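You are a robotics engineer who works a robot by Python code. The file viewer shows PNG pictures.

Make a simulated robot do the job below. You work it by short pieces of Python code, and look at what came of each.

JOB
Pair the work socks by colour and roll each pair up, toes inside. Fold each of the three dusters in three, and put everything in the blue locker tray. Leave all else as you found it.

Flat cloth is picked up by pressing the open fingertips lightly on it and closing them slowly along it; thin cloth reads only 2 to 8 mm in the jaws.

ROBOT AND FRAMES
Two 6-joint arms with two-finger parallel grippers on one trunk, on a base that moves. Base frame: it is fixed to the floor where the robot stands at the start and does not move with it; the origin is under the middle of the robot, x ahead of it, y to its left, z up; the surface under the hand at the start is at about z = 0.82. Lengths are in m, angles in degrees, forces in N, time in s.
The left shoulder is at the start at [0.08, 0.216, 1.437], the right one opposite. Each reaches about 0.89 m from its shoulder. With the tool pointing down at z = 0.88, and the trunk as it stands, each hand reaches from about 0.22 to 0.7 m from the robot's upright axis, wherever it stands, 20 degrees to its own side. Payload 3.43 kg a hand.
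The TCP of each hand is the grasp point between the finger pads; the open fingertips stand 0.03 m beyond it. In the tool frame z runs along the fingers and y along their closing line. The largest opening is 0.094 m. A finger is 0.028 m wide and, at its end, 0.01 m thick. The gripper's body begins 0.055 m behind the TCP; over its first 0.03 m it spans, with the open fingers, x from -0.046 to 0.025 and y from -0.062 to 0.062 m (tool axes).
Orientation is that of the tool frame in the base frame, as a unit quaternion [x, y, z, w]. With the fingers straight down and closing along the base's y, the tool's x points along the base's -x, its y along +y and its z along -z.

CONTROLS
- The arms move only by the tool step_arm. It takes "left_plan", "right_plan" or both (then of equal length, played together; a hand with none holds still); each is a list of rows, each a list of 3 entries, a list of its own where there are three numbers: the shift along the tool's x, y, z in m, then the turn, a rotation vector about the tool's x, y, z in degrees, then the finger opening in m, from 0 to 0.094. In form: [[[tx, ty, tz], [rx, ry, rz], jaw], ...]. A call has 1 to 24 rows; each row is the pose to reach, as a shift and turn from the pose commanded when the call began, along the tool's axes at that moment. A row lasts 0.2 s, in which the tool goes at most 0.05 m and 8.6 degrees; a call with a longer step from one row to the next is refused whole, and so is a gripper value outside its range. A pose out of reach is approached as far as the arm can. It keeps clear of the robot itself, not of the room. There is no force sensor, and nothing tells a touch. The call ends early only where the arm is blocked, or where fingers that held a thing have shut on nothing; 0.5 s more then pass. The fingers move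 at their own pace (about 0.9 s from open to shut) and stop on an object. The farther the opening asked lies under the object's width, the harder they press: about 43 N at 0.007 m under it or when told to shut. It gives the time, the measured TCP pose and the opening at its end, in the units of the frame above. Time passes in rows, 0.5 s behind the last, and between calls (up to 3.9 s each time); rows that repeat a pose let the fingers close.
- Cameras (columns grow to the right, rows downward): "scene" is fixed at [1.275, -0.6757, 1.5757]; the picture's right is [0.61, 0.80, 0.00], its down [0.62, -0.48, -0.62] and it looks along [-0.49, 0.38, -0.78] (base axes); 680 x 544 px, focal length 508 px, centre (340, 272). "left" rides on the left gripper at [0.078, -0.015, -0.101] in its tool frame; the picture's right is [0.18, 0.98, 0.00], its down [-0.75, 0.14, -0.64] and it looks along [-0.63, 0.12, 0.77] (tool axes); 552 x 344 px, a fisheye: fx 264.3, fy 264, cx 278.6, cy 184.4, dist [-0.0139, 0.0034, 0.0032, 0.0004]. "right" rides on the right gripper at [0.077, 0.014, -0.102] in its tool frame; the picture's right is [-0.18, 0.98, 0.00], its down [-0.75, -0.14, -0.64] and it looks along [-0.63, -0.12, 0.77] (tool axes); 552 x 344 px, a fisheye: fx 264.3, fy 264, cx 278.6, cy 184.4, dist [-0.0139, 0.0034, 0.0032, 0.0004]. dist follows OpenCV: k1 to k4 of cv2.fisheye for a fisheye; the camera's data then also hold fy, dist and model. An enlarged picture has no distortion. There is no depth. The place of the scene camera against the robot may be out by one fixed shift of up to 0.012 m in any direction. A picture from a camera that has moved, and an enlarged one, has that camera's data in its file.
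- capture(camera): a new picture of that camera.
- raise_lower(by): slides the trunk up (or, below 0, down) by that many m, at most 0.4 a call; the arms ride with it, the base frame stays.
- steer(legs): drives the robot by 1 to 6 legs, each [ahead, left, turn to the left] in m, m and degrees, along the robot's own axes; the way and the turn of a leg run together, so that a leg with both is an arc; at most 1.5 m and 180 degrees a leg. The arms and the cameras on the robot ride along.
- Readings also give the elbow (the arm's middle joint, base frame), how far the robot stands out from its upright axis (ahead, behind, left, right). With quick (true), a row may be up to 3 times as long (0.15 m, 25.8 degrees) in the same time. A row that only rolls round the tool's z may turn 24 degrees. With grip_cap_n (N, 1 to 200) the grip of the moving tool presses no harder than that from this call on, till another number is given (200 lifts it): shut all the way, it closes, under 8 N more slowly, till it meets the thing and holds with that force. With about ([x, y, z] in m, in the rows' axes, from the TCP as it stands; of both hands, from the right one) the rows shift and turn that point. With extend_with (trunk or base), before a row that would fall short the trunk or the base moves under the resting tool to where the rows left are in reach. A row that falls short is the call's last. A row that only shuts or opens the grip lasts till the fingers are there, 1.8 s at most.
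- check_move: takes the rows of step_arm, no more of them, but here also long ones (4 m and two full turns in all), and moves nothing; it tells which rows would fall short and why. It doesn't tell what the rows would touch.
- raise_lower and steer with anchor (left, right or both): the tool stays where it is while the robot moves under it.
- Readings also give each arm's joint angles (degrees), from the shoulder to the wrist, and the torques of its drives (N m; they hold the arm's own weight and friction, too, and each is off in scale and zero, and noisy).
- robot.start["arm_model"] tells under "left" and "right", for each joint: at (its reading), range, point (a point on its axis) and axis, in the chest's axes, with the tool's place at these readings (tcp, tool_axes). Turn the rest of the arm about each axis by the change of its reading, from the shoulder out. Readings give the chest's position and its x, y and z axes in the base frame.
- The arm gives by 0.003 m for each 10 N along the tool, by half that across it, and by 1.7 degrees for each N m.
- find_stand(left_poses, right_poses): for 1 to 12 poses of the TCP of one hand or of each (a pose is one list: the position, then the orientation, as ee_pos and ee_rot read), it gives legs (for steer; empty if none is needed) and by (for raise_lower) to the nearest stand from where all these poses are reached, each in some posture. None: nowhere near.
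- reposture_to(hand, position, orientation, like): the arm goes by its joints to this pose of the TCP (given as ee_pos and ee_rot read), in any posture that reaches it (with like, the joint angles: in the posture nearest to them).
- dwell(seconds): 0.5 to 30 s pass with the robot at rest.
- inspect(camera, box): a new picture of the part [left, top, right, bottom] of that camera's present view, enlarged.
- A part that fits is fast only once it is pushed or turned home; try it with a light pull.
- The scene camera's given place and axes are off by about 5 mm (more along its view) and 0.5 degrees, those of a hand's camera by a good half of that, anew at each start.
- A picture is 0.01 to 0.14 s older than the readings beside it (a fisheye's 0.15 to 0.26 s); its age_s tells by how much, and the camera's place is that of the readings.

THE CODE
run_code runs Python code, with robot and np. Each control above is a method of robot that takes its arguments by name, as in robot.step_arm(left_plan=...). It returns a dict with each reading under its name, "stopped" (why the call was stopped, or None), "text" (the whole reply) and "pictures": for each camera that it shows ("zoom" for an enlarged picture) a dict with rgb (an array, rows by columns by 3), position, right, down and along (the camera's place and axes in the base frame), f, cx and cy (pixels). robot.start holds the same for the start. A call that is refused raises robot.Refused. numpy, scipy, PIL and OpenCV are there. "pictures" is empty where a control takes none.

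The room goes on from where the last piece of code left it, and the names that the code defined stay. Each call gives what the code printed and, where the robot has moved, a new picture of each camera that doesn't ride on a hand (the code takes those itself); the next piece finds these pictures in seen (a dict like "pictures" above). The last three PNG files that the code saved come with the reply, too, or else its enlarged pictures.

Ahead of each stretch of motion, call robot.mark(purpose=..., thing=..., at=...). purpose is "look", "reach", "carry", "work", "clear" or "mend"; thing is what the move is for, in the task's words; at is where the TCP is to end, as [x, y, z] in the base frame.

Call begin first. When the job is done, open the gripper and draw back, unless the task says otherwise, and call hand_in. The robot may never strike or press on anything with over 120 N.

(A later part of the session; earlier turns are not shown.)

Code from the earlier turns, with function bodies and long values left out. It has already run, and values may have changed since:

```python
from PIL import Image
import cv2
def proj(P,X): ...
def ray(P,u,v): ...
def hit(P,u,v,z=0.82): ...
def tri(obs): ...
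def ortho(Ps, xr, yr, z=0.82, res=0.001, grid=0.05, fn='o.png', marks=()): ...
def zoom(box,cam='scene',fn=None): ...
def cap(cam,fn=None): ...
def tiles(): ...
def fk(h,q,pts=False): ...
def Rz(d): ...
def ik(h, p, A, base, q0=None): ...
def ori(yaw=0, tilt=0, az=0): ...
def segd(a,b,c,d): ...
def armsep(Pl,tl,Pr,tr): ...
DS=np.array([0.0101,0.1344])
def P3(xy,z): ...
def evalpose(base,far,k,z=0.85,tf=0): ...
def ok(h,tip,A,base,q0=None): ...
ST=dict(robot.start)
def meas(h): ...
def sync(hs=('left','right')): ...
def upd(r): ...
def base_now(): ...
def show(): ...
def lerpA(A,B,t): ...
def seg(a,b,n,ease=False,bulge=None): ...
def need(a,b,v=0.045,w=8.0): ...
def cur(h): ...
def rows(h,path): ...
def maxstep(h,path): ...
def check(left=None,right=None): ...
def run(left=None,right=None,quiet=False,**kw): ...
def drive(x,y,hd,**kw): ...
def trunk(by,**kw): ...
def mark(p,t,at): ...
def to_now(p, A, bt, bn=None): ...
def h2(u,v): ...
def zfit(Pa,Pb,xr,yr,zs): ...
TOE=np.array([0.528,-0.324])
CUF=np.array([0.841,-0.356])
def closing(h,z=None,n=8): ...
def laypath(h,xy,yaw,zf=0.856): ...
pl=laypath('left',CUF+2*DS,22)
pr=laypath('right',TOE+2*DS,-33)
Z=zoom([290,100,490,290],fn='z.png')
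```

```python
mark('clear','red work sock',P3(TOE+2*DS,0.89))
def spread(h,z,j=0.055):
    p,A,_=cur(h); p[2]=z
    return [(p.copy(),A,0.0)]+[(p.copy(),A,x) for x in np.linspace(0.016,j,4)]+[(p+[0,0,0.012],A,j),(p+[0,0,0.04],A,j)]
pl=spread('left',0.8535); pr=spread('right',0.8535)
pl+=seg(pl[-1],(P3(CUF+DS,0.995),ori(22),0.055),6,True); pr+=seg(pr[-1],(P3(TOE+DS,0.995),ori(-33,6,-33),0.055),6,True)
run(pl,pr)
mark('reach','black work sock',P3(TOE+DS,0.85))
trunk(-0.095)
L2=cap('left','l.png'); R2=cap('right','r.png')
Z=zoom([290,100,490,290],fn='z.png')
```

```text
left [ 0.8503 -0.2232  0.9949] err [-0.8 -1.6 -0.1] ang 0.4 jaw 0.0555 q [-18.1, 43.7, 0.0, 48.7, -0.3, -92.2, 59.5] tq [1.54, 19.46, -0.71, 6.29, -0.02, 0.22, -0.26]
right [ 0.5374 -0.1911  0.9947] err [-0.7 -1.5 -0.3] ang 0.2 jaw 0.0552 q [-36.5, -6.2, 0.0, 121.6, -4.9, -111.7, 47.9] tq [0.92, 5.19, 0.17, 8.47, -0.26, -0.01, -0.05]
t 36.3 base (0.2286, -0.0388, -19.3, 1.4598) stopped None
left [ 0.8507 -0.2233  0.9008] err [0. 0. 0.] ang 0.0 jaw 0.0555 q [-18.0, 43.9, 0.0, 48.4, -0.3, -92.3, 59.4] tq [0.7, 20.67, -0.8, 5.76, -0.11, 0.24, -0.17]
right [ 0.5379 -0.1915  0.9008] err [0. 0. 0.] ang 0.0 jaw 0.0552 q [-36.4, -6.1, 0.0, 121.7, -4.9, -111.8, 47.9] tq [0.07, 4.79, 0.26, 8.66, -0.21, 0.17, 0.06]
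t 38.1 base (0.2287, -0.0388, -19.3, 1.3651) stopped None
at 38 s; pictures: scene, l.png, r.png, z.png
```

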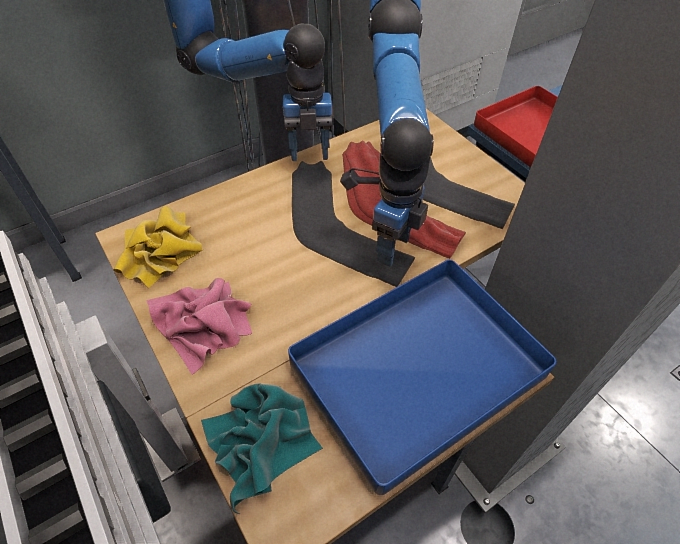

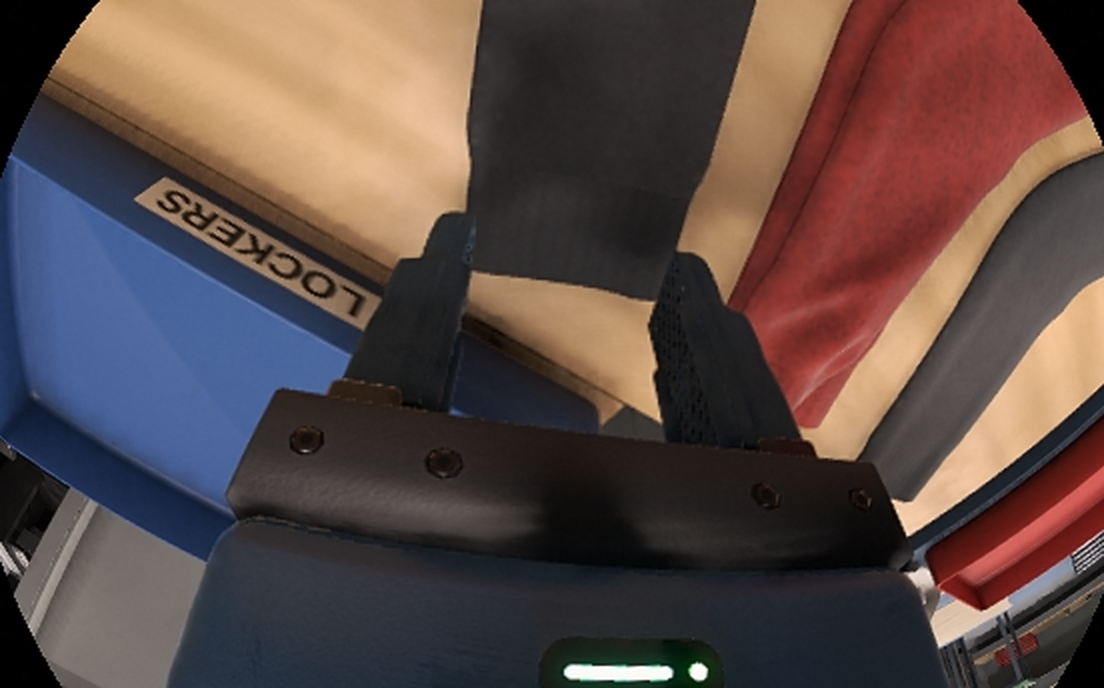

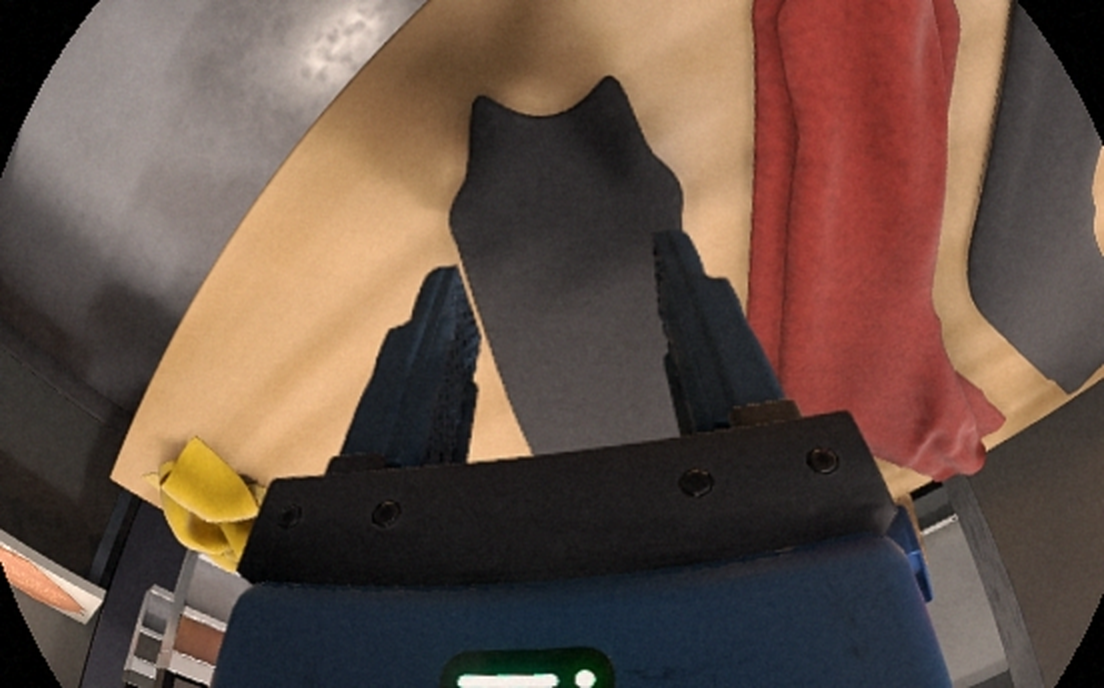

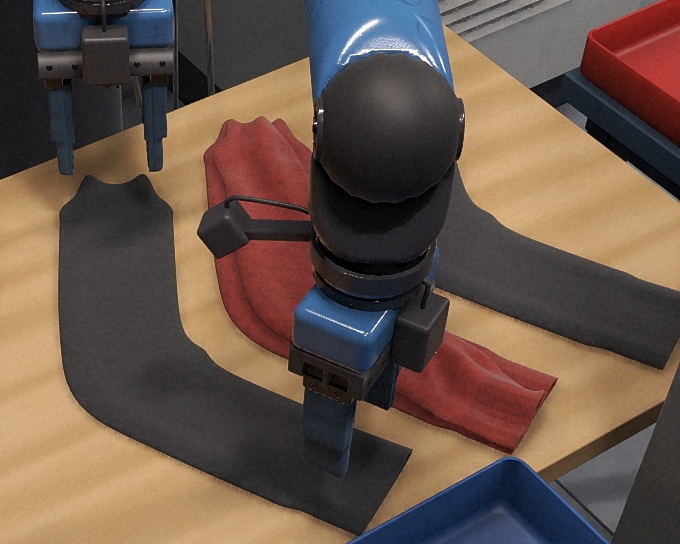

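```python
mark('reach','black work sock',P3(TOE+DS,0.85))
def touch_close(h,xy,A,j,z=0.8503,nc=5):
    a=(P3(xy,z+0.009),A,j); b=(P3(xy,z),A,j)
    pa=seg(cur(h),a,3)+seg(a,b,2)
    return pa+[(b[0],A,x) for x in list(np.linspace(j,0.013,nc)[1:])+[0,0]]
T2=TOE+DS+[-0.003,0.001]; C2=CUF+DS+[0,0.002]
pl=touch_close('left',C2,ori(22),0.048); pr=touch_close('right',T2,ori(-33),0.048)
sh=np.array([0.002,0.02,0.042])
pl+=seg(pl[-1],(pl[-1][0]+sh,ori(15),0),4,True); pr+=seg(pr[-1],(pr[-1][0]+sh,ori(-25,4,-25),0),4,True)
if run(pl,pr) and min(ST['left_gripper_width'],ST['right_gripper_width'])>0.0015:
    mark('carry','black work sock',P3(TOE+3*DS,0.857))
    trunk(0.10)
Z=zoom([270,80,490,290],fn='z.png')
```

```text
left [ 0.8527 -0.1995  0.8917] err [-0.4  0.1 -0.6] ang 0.4 jaw 0.004 q [-15.9, 41.1, 0.0, 52.1, 0.2, -93.4, 50.5] tq [-0.22, 19.65, -0.46, 5.57, -0.11, 0.16, -0.22]
right [ 0.5365 -0.1683  0.8914] err [-0.6  0.3 -0.9] ang 0.4 jaw 0.0047 q [-39.4, -5.1, 0.0, 119.1, -3.0, -111.1, 44.2] tq [-0.2, 4.91, 0.0, 8.86, -0.15, -0.02, 0.0]
t 52.4 base (0.2286, -0.0388, -19.3, 1.365) stopped None
left [ 0.8528 -0.1992  0.9904] err [0. 0. 0.] ang 0.0 jaw 0.0037 q [-15.9, 41.0, 0.0, 52.0, 0.2, -93.1, 50.5] tq [0.72, 18.93, 0.15, 6.43, -0.06, 0.0, -0.28]
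right [ 0.5369 -0.1685  0.9908] err [0. 0. 0.] ang 0.0 jaw 0.0047 q [-39.3, -5.1, 0.0, 119.0, -3.0, -111.0, 44.2] tq [-0.01, 5.7, 0.11, 9.22, -0.21, -0.06, -0.01]
t 54.2 base (0.2286, -0.0388, -19.3, 1.4652) stopped None
at 54 s; pictures: scene, z.png
```

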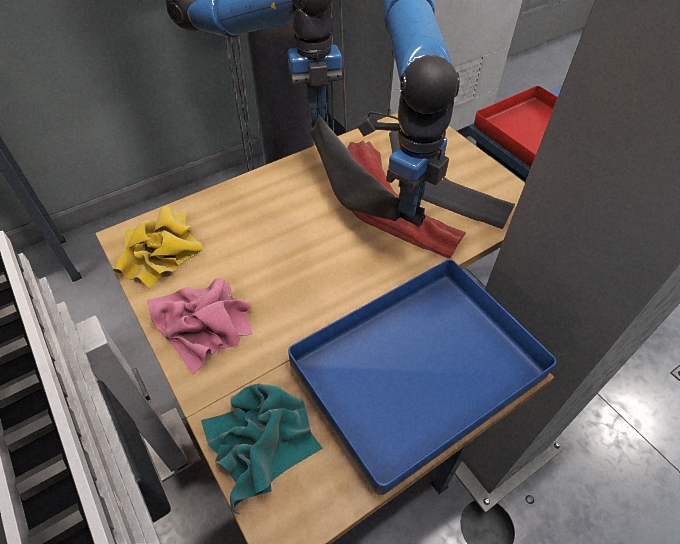

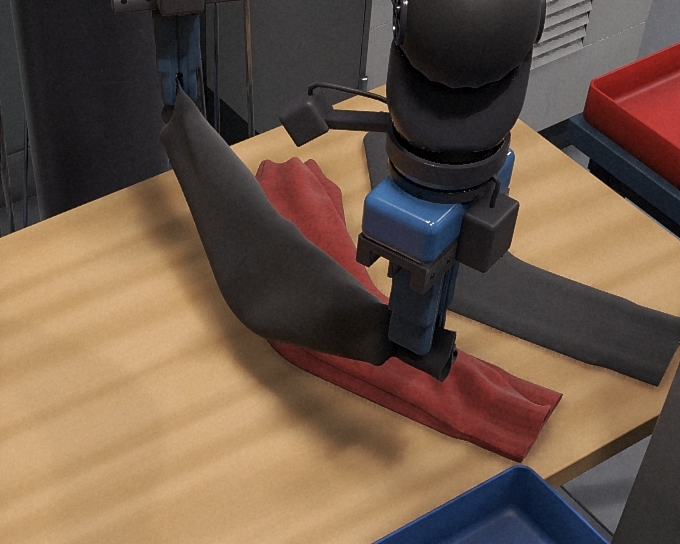

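```python
mark('carry','black work sock',P3(TOE+3*DS,0.857))
drive(0.241,0.100,-19.3)
def laypath(h,xy,yaw,zf=0.856,d0=0.088):
    s=cur(h); a=(P3(xy+[-0.005,-d0],0.950),lerpA(s[1],ori(yaw),0.3),0)
    pa=seg(s,a,3)
    for t in np.linspace(0,1,8)[1:]:
        th=t*np.pi/2
        dy=-d0*(1-(0.3*np.sin(th)+0.7*t)); z=zf+(0.950-zf)*(0.3*np.cos(th)+0.7*(1-t))
        pa.append((P3(xy+[-0.005*(1-t),dy],z),lerpA(a[1],ori(yaw),t),0))
    return pa
pl=laypath('left',C2+2*DS+[-0.002,0],22); pr=laypath('right',T2+2*DS,-33)
run(pl,pr)
L2=cap('left','l.png'); R2=cap('right','r.png')
Z=zoom([340,80,540,270],fn='z.png')
```

```text
left [ 0.8655 -0.0594  0.9916] err [0. 0. 0.] ang 0.0 jaw 0.0037 q [-15.9, 41.1, 0.0, 51.9, 0.2, -93.2, 50.5] tq [0.19, 19.39, -0.29, 6.3, -0.03, 0.15, -0.33]
right [ 0.5495 -0.0284  0.9916] err [0. 0. 0.] ang 0.0 jaw 0.0047 q [-39.3, -5.1, 0.0, 119.0, -3.0, -111.1, 44.2] tq [-0.12, 5.17, 0.1, 8.84, -0.28, -0.03, 0.02]
t 56.4 base (0.2419, 0.1016, -19.0, 1.4653) stopped None
left [0.8691 0.047  0.857 ] err [-0.2 -2.2  1. ] ang 0.5 jaw 0.004 q [-6.3, 35.7, 0.0, 36.8, -0.3, -72.6, 47.5] tq [0.57, 16.19, -0.07, 5.31, -0.25, 0.01, -0.16]
right [0.5553 0.0794 0.8567] err [ 0.  -0.8  0.7] ang 0.2 jaw 0.0047 q [-53.4, 3.3, 0.0, 85.5, 0.0, -88.9, 67.0] tq [0.33, 6.75, 0.11, 8.59, -0.03, -0.06, -0.01]
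t 58.8 base (0.2419, 0.1013, -19.1, 1.4653) stopped None
at 59 s; pictures: scene, l.png, r.png, z.png
```

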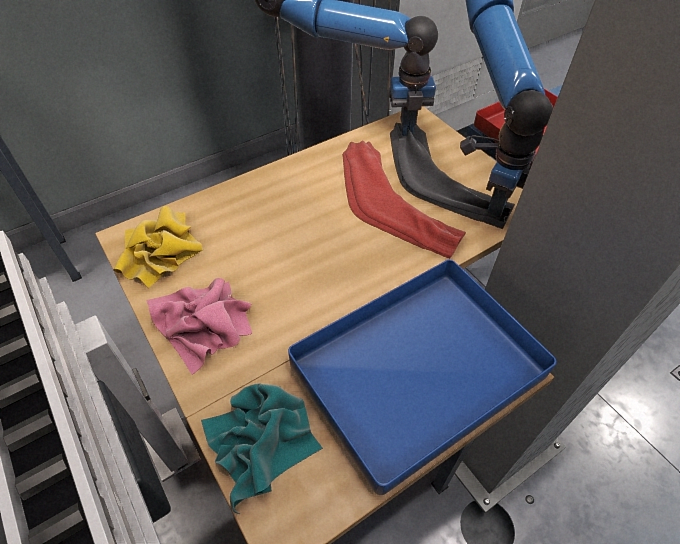

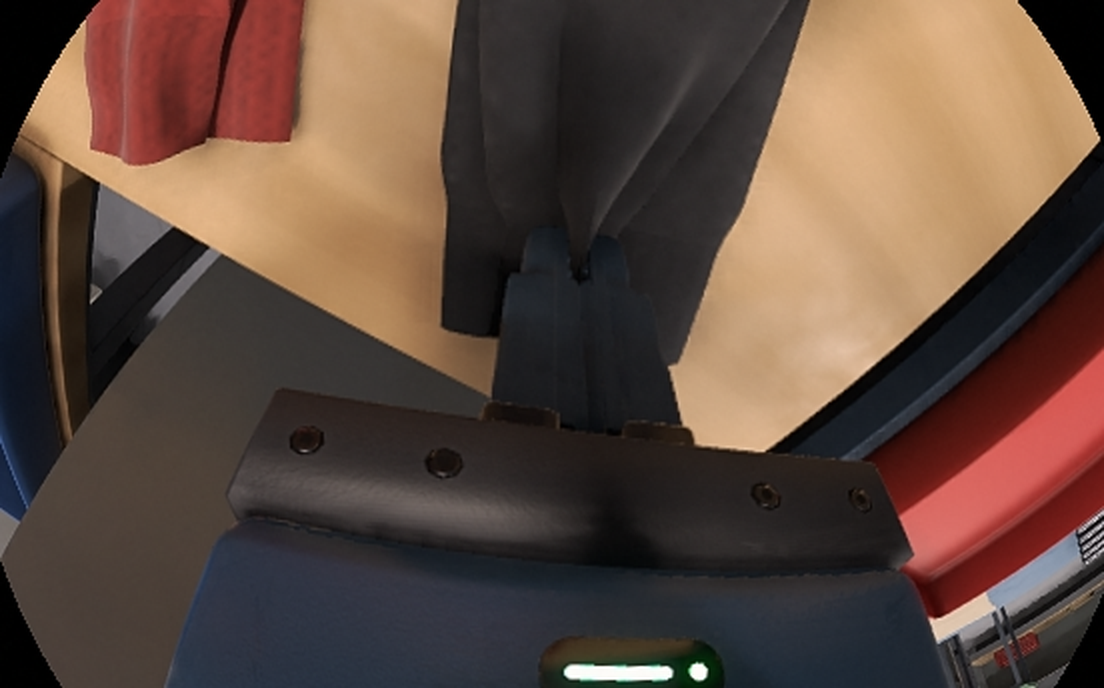

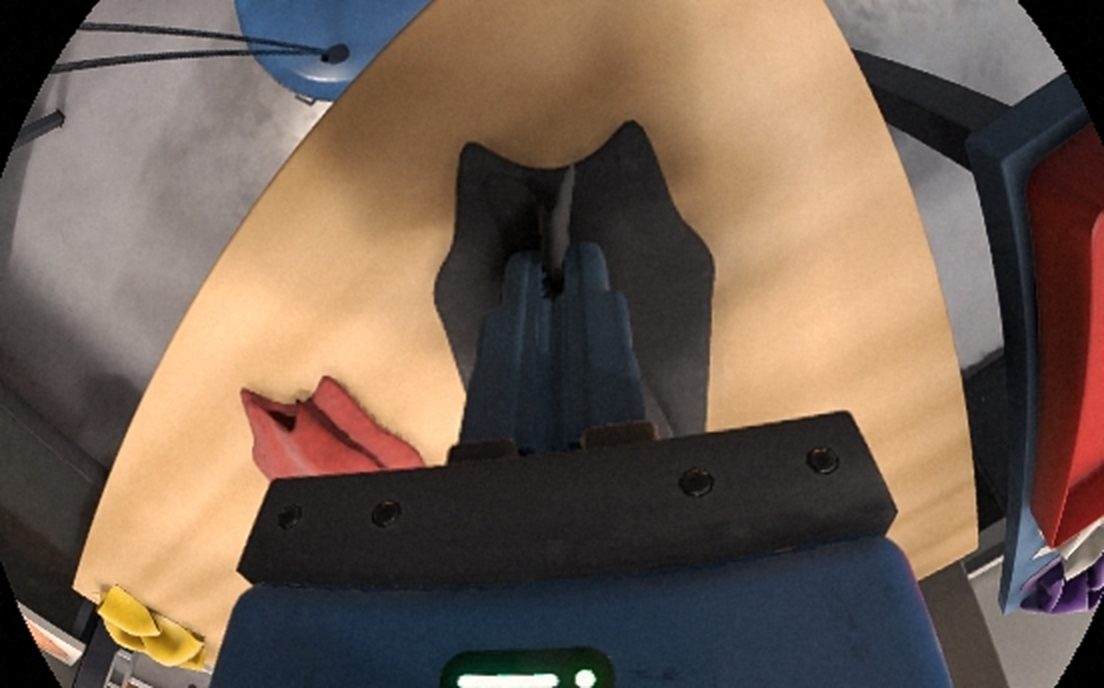

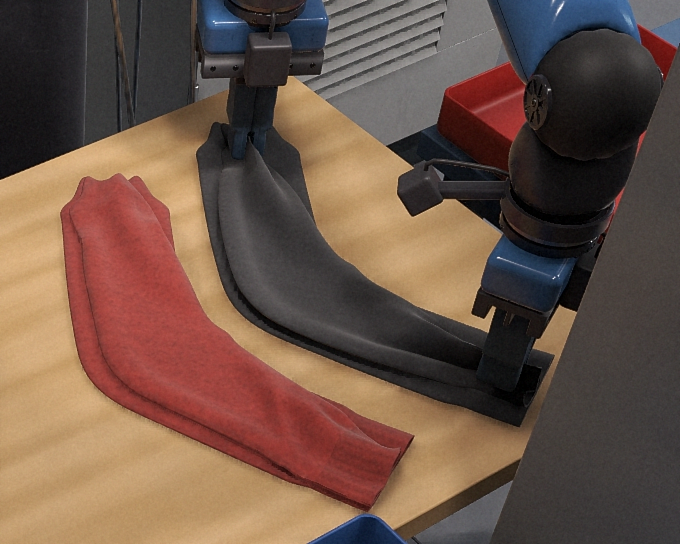

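```python
mark('clear','black work sock',[0.535,0.092,0.885])
pl=spread('left',0.8533,0.058); pr=spread('right',0.8533,0.058)
pl+=seg(pl[-1],(np.array([0.72,0.25,1.0]),ori(0),0.058),12,True,bulge=[0,0,0.02])
pr+=seg(pr[-1],(np.array([0.543,0.087,0.888]),ori(57,4,-33),0.05),12,False,bulge=[0,0,0.01])
check(pl,pr)
run(pl,pr)
R2=cap('right','r.png')
Z=zoom([360,90,480,200],fn='z.png')
a=ortho([R2],(0.46,0.66),(-0.05,0.2),z=0.825,fn='o1.png',res=0.0004,grid=0.02)
```

```text
left 19 max step [0.029 2.279]
right 19 max step [0.028 7.506]
every row is in reach
left [0.7202 0.2485 0.9995] err [ 0.2 -1.5 -0.5] ang 0.2 jaw 0.0583 q [14.4, -1.1, 0.0, 116.4, 0.0, -115.3, 5.1] tq [0.47, 6.89, -0.34, 5.92, -0.13, 0.08, -0.13]
right [0.5427 0.0857 0.888 ] err [-0.3 -1.3  0. ] ang 0.2 jaw 0.0493 q [-57.3, 1.0, 0.0, 93.7, -3.6, -93.5, -19.3] tq [-0.07, 6.75, -0.04, 9.12, -0.24, 0.03, 0.03]
t 64.7 base (0.2419, 0.1014, -19.1, 1.4652) stopped None
at 65 s; pictures: scene, r.png, z.png, o1.png
```

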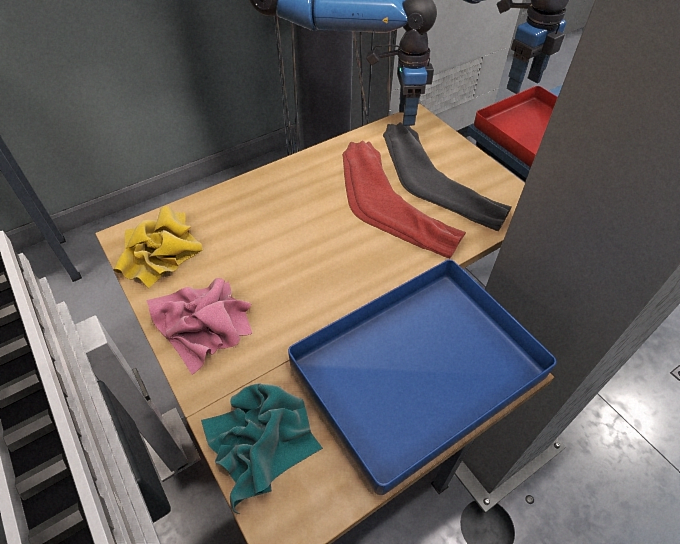

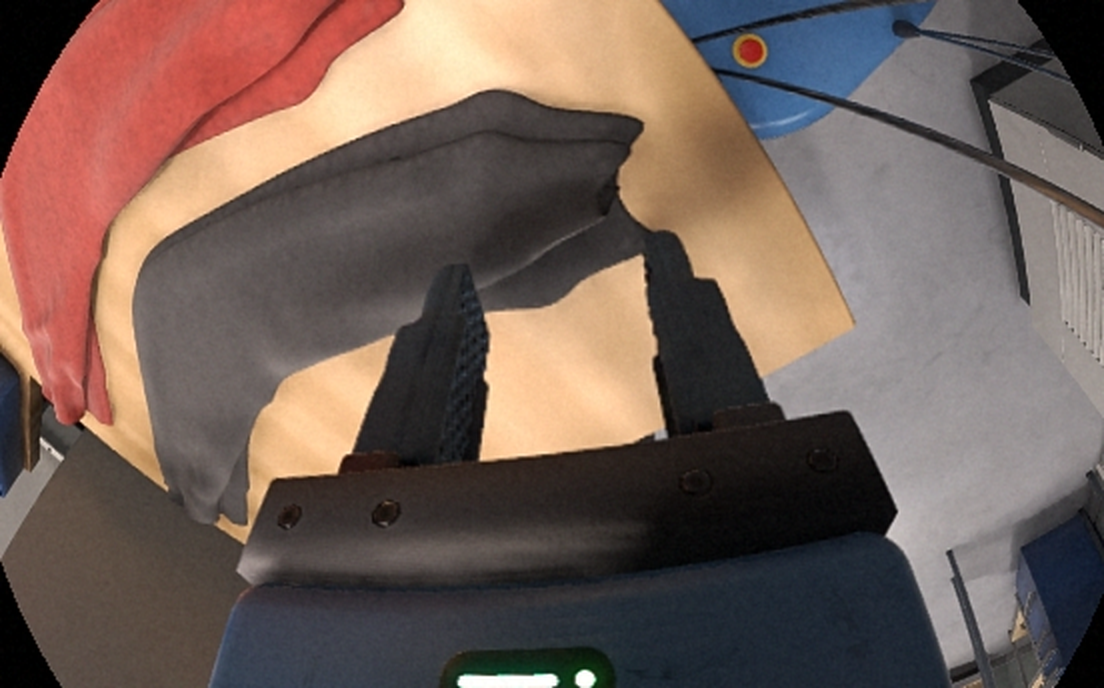

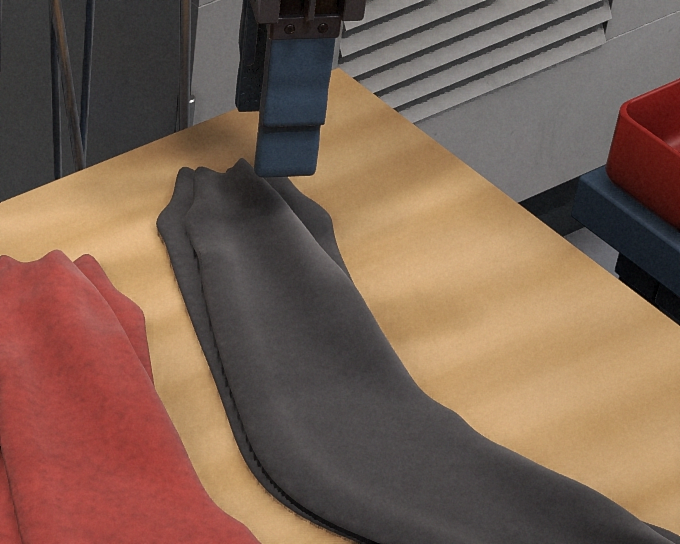

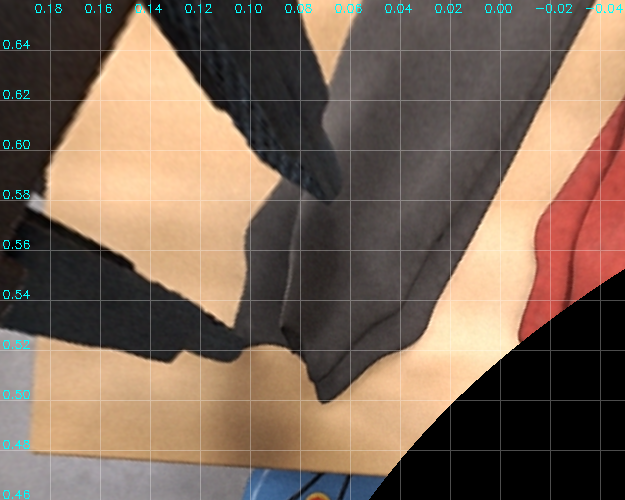

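```python
ZT0=0.8205
def U(a): return np.array([np.cos(np.radians(a)),np.sin(np.radians(a))])
def rp(c,a,s,zlow,tilt,j,side=90,jg=None):
    # tip centre s along direction a from c; lowest finger corner zlow over the table
    A=ori(a+side,tilt,a); jg=j if jg is None else jg
    tip=P3(np.asarray(c)+s*U(a),ZT0+zlow+(jg/2+0.01)*abs(np.sin(np.radians(tilt))))
    return (tip-0.03*A[:,2],A,j)
c=np.array([0.519,0.082]); a=-31
g0=rp(c,a,0.021,0.012,3,0.05); g1=rp(c,a,0.021,-0.0018,3,0.05)
pr=seg(cur('right'),g0,2)+seg(g0,g1,2)
for j in (0.042,0.034,0.026,0.018): pr.append(rp(c,a,0.046-j/2,-0.0018,3,j))
pr+=[rp(c,a,0.041,-0.0018,3,0,jg=0.01)]*2
mark('reach','black pair of socks, toes',pr[-1][0])
run(right=pr)
R2=cap('right','r.png')
Z=zoom([360,90,480,200],fn='z.png')
```

```text
left [0.7194 0.2488 1.0003] err [-0.6 -1.2  0.3] ang 0.3 jaw 0.0583 q [14.4, -1.1, 0.0, 116.5, 0.0, -115.4, 5.1] tq [0.42, 7.61, -0.14, 5.51, -0.11, 0.1, -0.26]
right [0.5526 0.0619 0.8541] err [-0.2  0.2  4.7] ang 0.4 jaw 0.005 q [-52.7, 0.5, 0.0, 88.2, -2.5, -87.0, -25.6] tq [0.78, 3.79, 0.0, 4.7, -0.6, 0.41, 0.03]
t 66.8 base (0.2419, 0.1014, -19.1, 1.4653) stopped None
at 67 s; pictures: scene, r.png, z.png
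```

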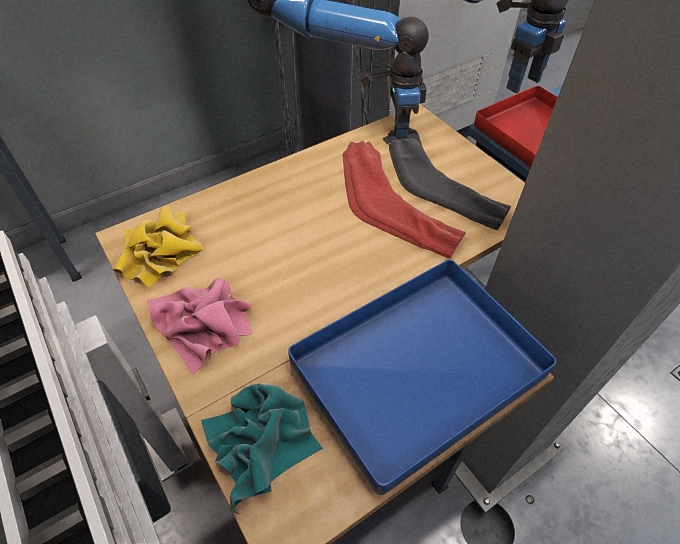

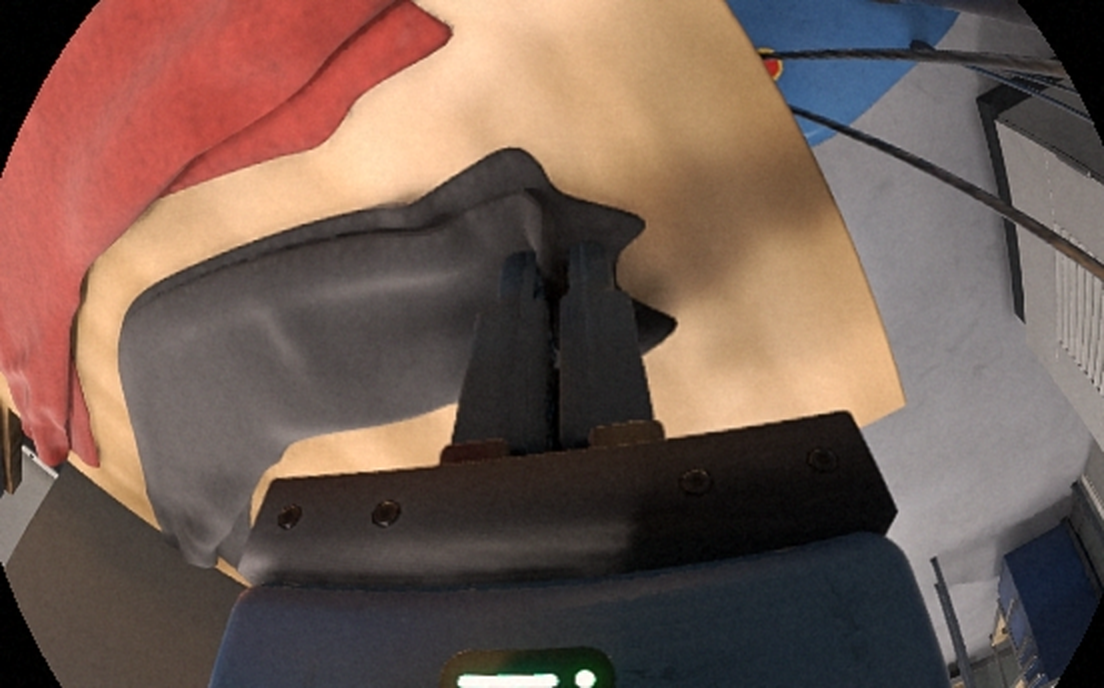

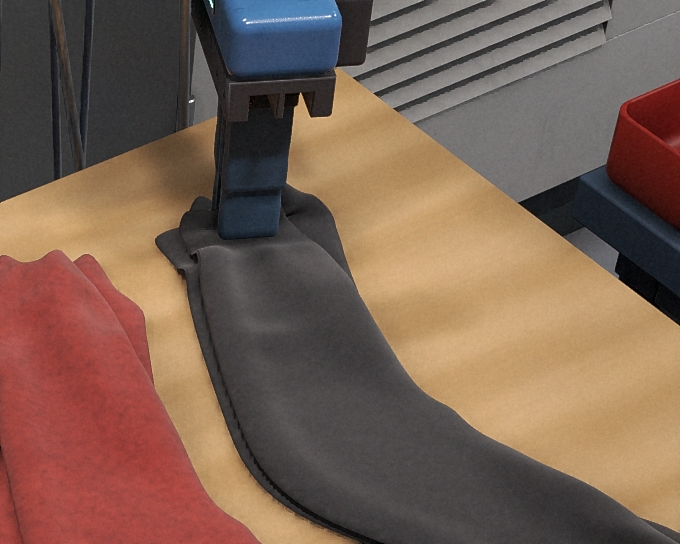

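```python
e=rp(c,a,0.052,0.035,-20,0,jg=0.006)
mark('work','black pair of socks, first turn',e[0])
pr=seg(cur('right'),e,4,bulge=[-0.004,0.002,0.003])
run(right=pr)
R2=cap('right','r.png')
Z=zoom([360,90,480,200],fn='z.png')
```

```text
left [0.7201 0.2487 1.0002] err [ 0.1 -1.3  0.2] ang 0.2 jaw 0.0583 q [14.4, -1.1, 0.0, 116.5, 0.0, -115.4, 5.1] tq [0.6, 6.74, 0.0, 5.01, -0.09, 0.02, -0.21]
right [0.5724 0.0485 0.8887] err [ 0.  -1.4  0.6] ang 0.4 jaw 0.0043 q [-39.3, 9.1, 0.0, 81.8, 16.2, -103.2, -37.1] tq [0.97, 8.27, 0.04, 8.88, -0.02, -0.33, 0.0]
t 68.2 base (0.242, 0.1014, -19.1, 1.4652) stopped None
at 68 s; pictures: scene, r.png, z.png
```

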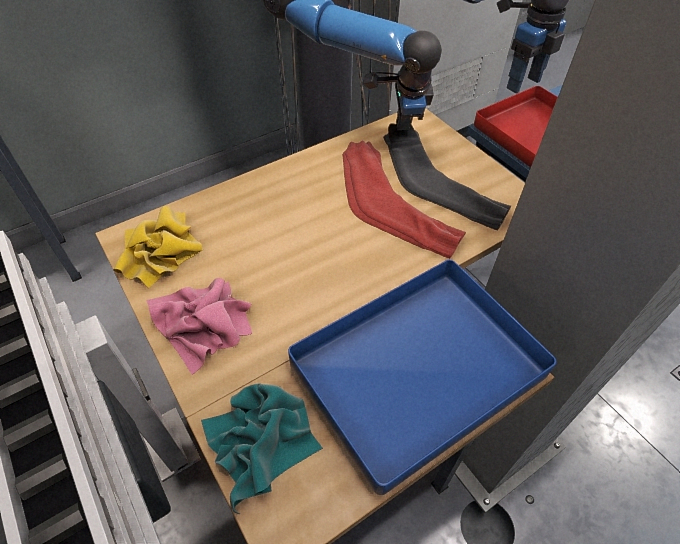

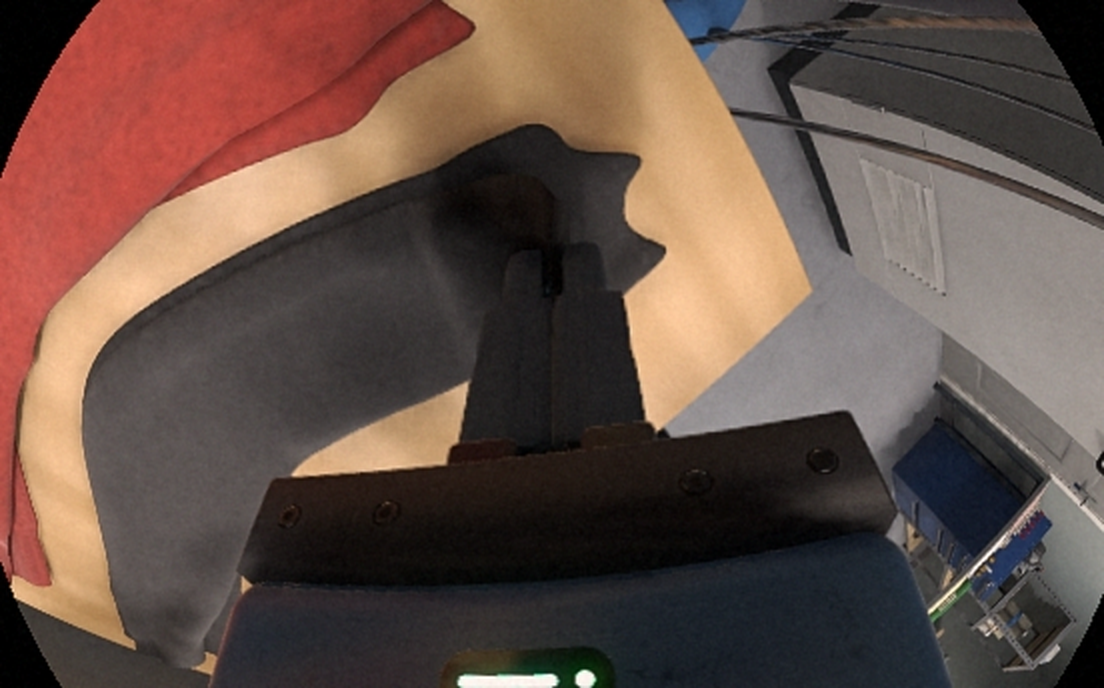

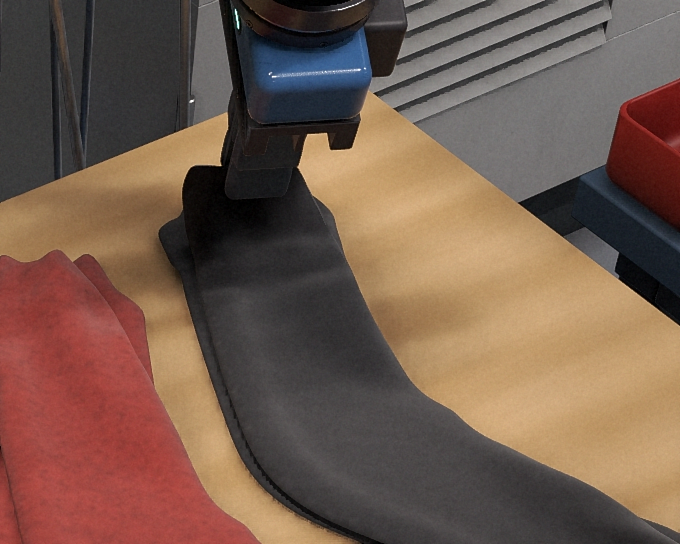

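```python
for p in ((625,210),(638,158),(665,250),(540,125)): print(hit(R2,*h2(*p),0.823).round(4))
Z2=zoom([200,40,380,200],'right')
Image.fromarray(np.clip((Z2['rgb']/255.)**0.55*300,0,255).astype(np.uint8)).save('z2.png')
Z=zoom([365,105,445,175]); Image.fromarray(np.clip((Z['rgb']/255.)**0.55*300,0,255).astype(np.uint8)).save('z.png')
```

```text
[0.5293 0.0753 0.823 ]
[0.5129 0.0634 0.823 ]
[0.5277 0.1019 0.823 ]
[0.5307 0.0287 0.823 ]
at 68 s; pictures: z2.png, z.png
```

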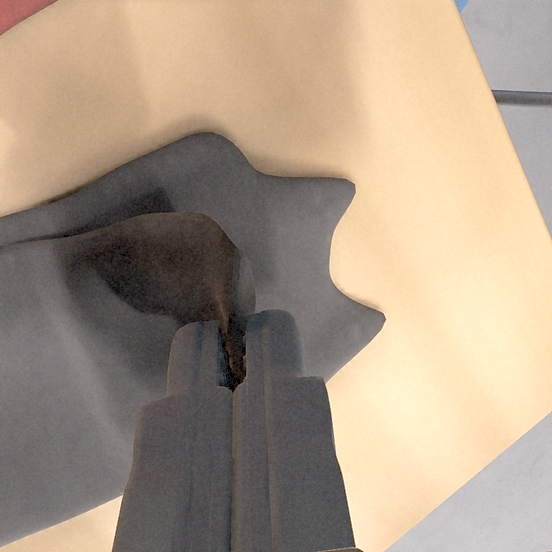

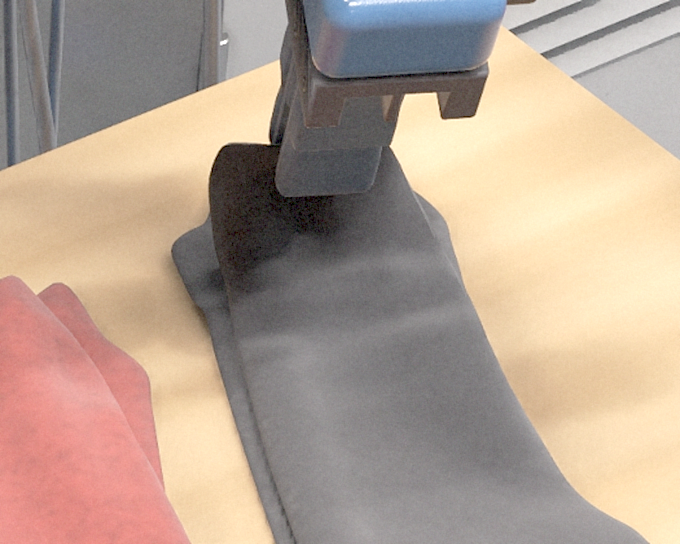

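```python
e=rp(c,a,0.082,0.010,-45,0,jg=0.006)
mark('work','black pair of socks, first turn',e[0])
pr=seg(cur('right'),e,4,bulge=[0.002,-0.001,0.005])
o=rp(c,a,0.083,0.012,-45,0.018)
pr+=[o,rp(c,a,0.10,0.035,-40,0.022)]
pr+=seg(pr[-1],rp(c,a,0.05,0.055,0,0.04),5,bulge=[0.01,-0.006,0.006])
check(right=pr)
run(right=pr)
def bright(P,fn,g=0.6,k=280):
    im=Image.fromarray(np.clip((P['rgb']/255.)**g*k,0,255).astype(np.uint8))
    if P.get('model')=='fisheye': im=im.resize((1104,688),Image.LANCZOS)
    im.save(fn)
R2=cap('right'); bright(R2,'r.png')
Z=zoom([360,95,460,190]); bright(Z,'z.png')
```

```text
right 11 max step [0.029 8.   ]
every row is in reach
left [0.7195 0.2487 1.0005] err [-0.5 -1.3  0.5] ang 0.3 jaw 0.0583 q [14.4, -1.1, 0.0, 116.5, 0.0, -115.4, 5.1] tq [0.67, 6.61, 0.06, 5.86, -0.1, 0.13, -0.17]
right [0.5609 0.0551 0.9059] err [-1.  -1.1  0.4] ang 0.3 jaw 0.04 q [-49.6, 1.4, 0.0, 96.5, 0.1, -97.7, -28.7] tq [-0.1, 7.37, 0.26, 8.82, -0.22, 0.04, 0.07]
t 71.0 base (0.2419, 0.1014, -19.1, 1.4653) stopped None
at 71 s; pictures: scene, r.png, z.png
```

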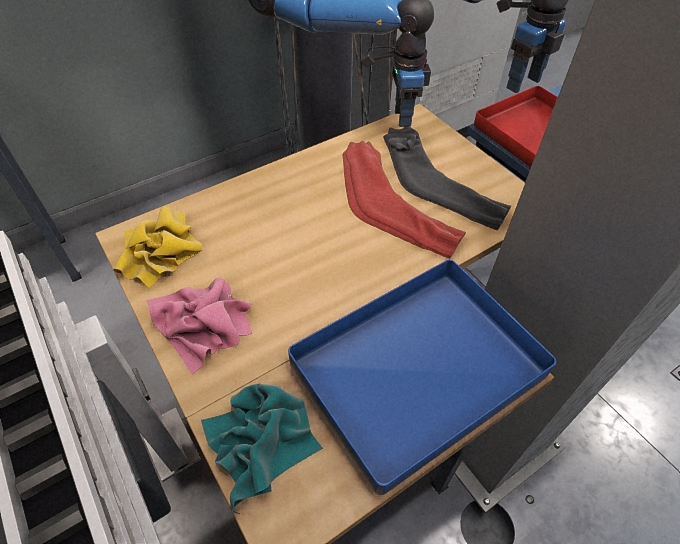

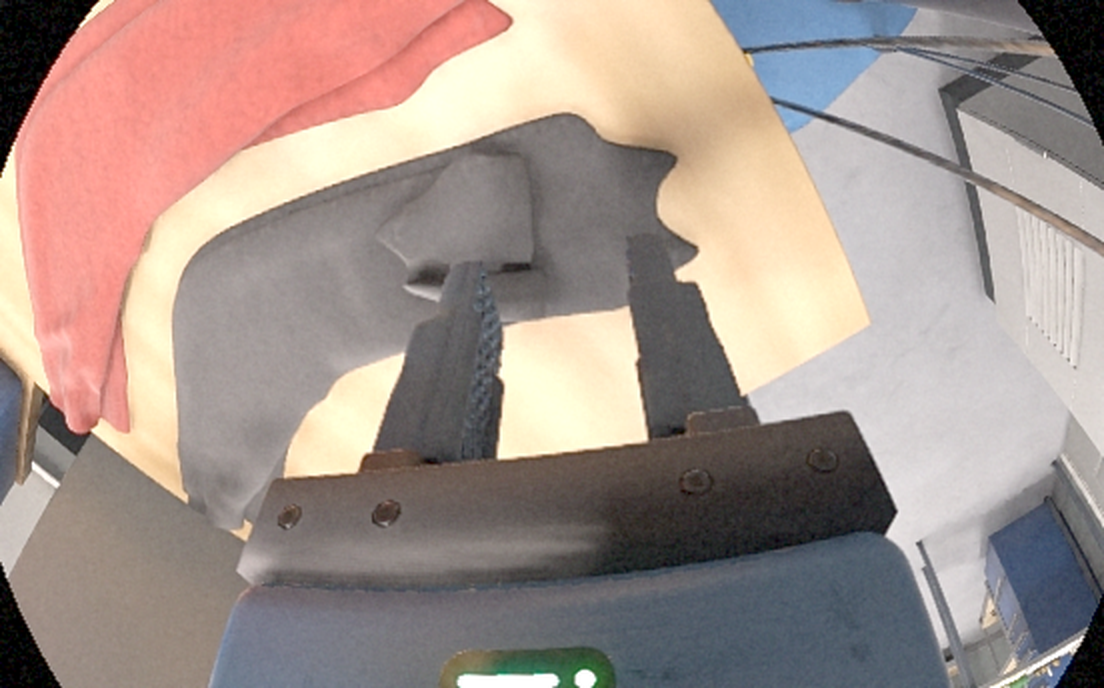

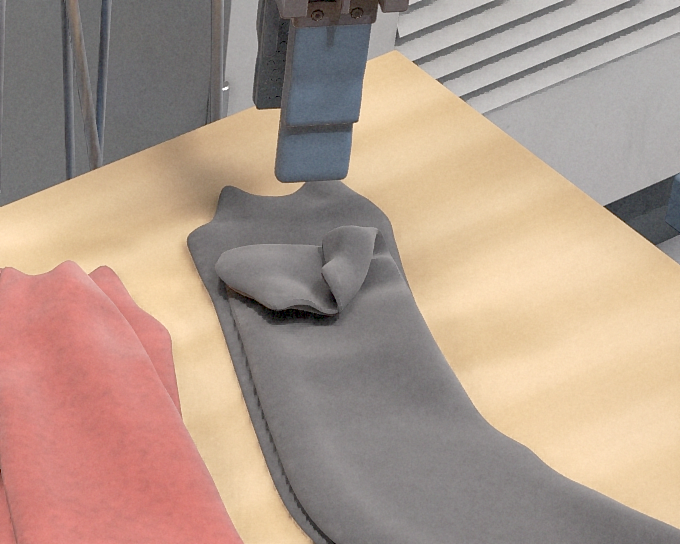

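```python
def strip(P,c,a,z,sr=(-0.03,0.2),nr=(-0.075,0.075),res=0.00025,g=0.6):
    ss=np.arange(sr[0],sr[1],res); ns=np.arange(nr[1],nr[0],-res); S,N=np.meshgrid(ss,ns)
    u=U(a); n=U(a+90)
    W=np.stack([c[0]+S*u[0]+N*n[0],c[1]+S*u[1]+N*n[1],np.full_like(S,z)],-1)
    uv=proj(P,W).astype(np.float32); im=cv2.remap(P['rgb'],uv[...,0],uv[...,1],cv2.INTER_CUBIC)
    im=np.clip((im/255.)**g*270,0,255).astype(np.uint8); ov=im.copy()
    for s in np.arange(np.ceil(sr[0]/0.02)*0.02,sr[1],0.02):
        x=int((s-sr[0])/res); cv2.line(ov,(x,0),(x,im.shape[0]),(0,90,255),1)
    for t in np.arange(np.ceil(nr[0]/0.02)*0.02,nr[1],0.02):
        y=int((nr[1]-t)/res); cv2.line(ov,(0,y),(im.shape[1],y),(0,90,255),1)
    im=cv2.addWeighted(ov,0.35,im,0.65,0)
    for s in np.arange(np.ceil(sr[0]/0.02)*0.02,sr[1],0.02): cv2.putText(im,'%d'%round(s*1000),(int((s-sr[0])/res)+2,12),0,0.45,(0,0,200),1)
    for t in np.arange(np.ceil(nr[0]/0.02)*0.02,nr[1],0.02): cv2.putText(im,'%d'%round(t*1000),(2,int((nr[1]-t)/res)-2),0,0.45,(0,0,200),1)
    return im
Image.fromarray(strip(R2,c,a,0.828)).save('s.png')
```

```text
at 71 s; pictures: s.png
```

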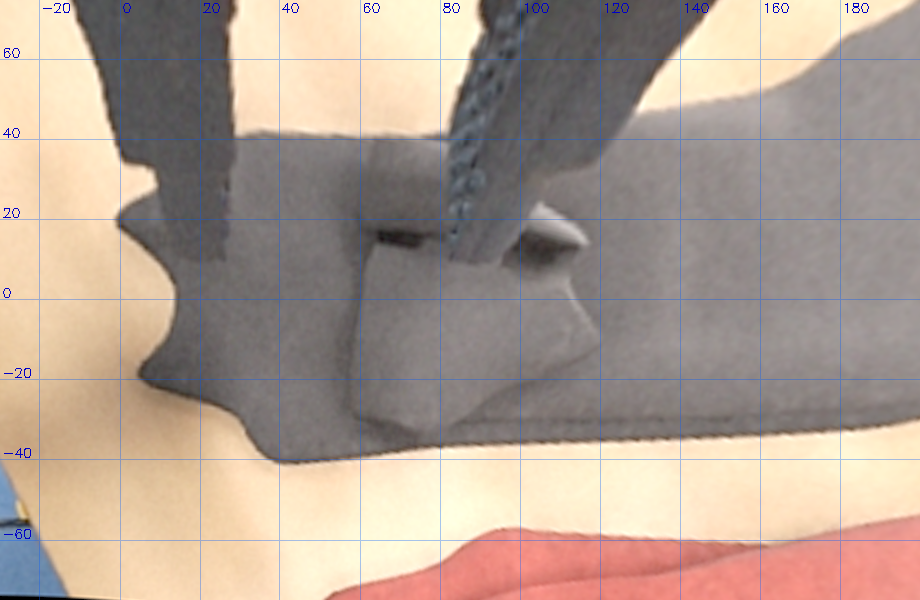

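```python
sf=0.050
g0=rp(c,a,sf-0.021,0.014,3,0.042); g1=rp(c,a,sf-0.021,-0.002,3,0.042)
pr=seg(cur('right'),g0,2)+seg(g0,g1,2)
for j,t in ((0.035,3.5),(0.028,4),(0.021,5),(0.014,6)): pr.append(rp(c,a,sf-j/2,-0.002,t,j))
pr+=[rp(c,a,sf-0.003,-0.002,6,0,jg=0.006)]*2
e=rp(c,a,0.058,0.028,-15,0,jg=0.006)
pr+=seg(pr[-1],e,3,bulge=[-0.003,0.002,0.003])
mark('work','black pair of socks, first turn',e[0])
run(right=pr)
R2=cap('right'); bright(R2,'r.png')
Z=zoom([360,95,460,190]); bright(Z,'z.png')
```

```text
left [0.72   0.2486 1.0002] err [ 0.  -1.4  0.2] ang 0.2 jaw 0.0583 q [14.4, -1.1, 0.0, 116.5, 0.0, -115.4, 5.1] tq [0.99, 6.91, -0.21, 5.92, -0.1, 0.08, -0.1]
right [0.5752 0.0469 0.8807] err [-0.2 -1.2 -0.1] ang 0.2 jaw 0.0043 q [-41.0, 7.7, 0.0, 83.2, 12.2, -99.7, -36.2] tq [0.34, 8.04, 0.29, 8.81, -0.05, -0.38, 0.05]
t 74.2 base (0.2419, 0.1013, -19.1, 1.4652) stopped None
at 75 s; pictures: scene, r.png, z.png
```

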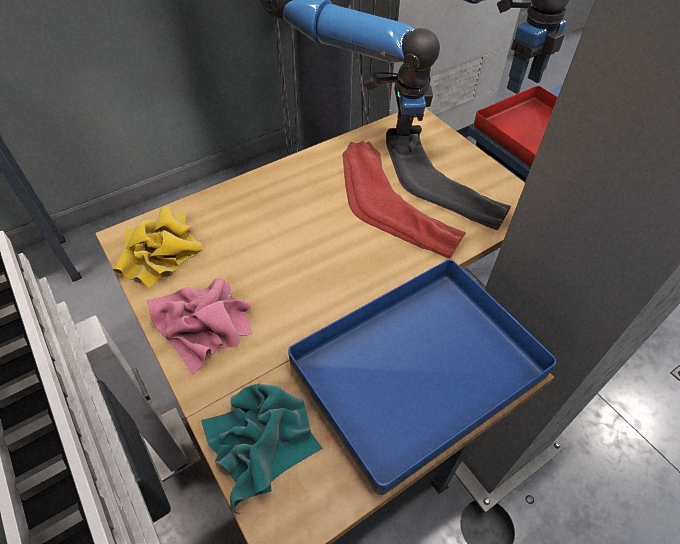

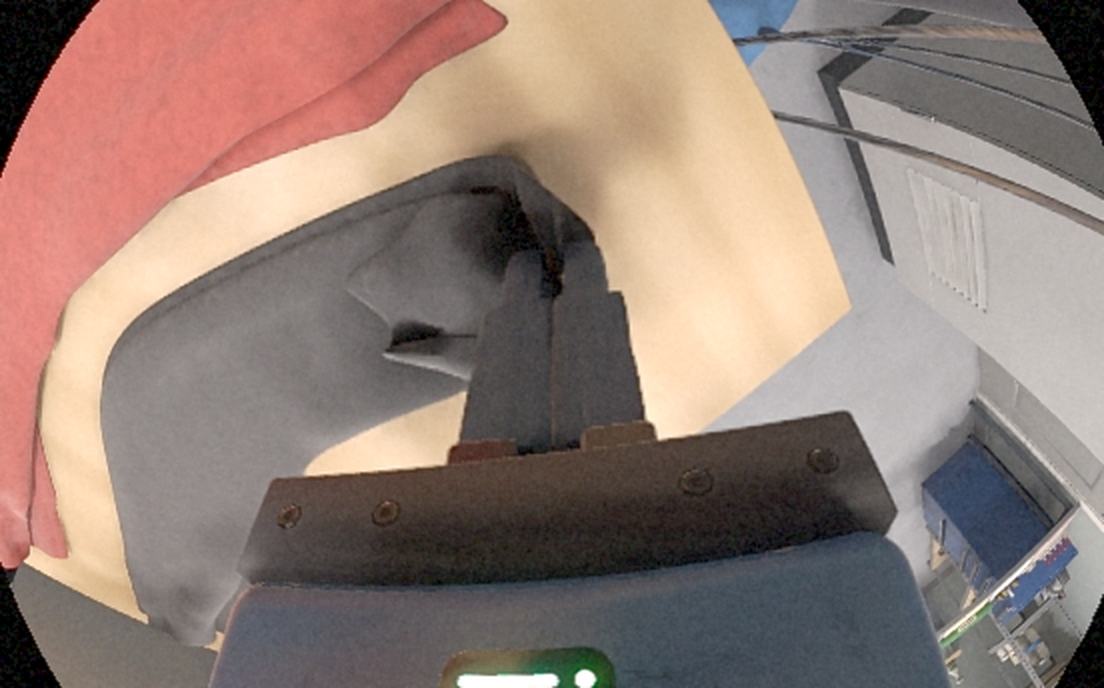

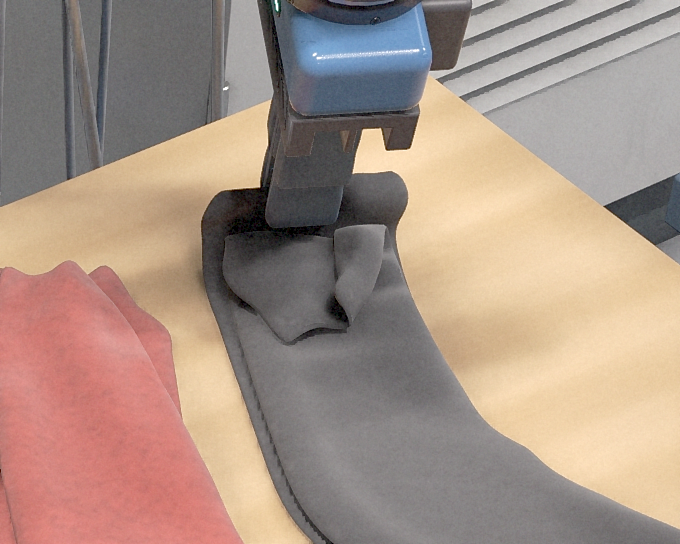

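```python
e=rp(c,a,0.092,0.013,-45,0,jg=0.006)
mark('work','black pair of socks, first turn',e[0])
pr=seg(cur('right'),e,4,bulge=[0.001,0,0.007])
pr+=[rp(c,a,0.093,0.015,-45,0.018),rp(c,a,0.112,0.038,-40,0.022)]
pr+=seg(pr[-1],rp(c,a,0.085,0.05,0,0.06),5,bulge=[0.01,-0.006,0.006])
run(right=pr)
R2=cap('right'); bright(R2,'r.png')
Z=zoom([360,95,460,190]); bright(Z,'z.png')
Image.fromarray(strip(R2,c,a,0.83)).save('s.png')
```

```text
left [0.7205 0.2485 1.    ] err [ 0.5 -1.5  0. ] ang 0.2 jaw 0.0583 q [14.4, -1.1, 0.0, 116.5, 0.0, -115.4, 5.1] tq [0.5, 6.16, -0.49, 6.15, -0.08, 0.08, -0.23]
right [0.5921 0.0364 0.9003] err [ 0.2 -1.8 -0.2] ang 0.3 jaw 0.0605 q [-45.0, 4.2, 0.0, 92.3, 0.0, -96.1, -33.2] tq [0.81, 8.09, 0.01, 8.82, -0.12, -0.13, -0.03]
t 77.5 base (0.2419, 0.1014, -19.1, 1.4653) stopped None
at 78 s; pictures: scene, r.png, z.png, s.png
```

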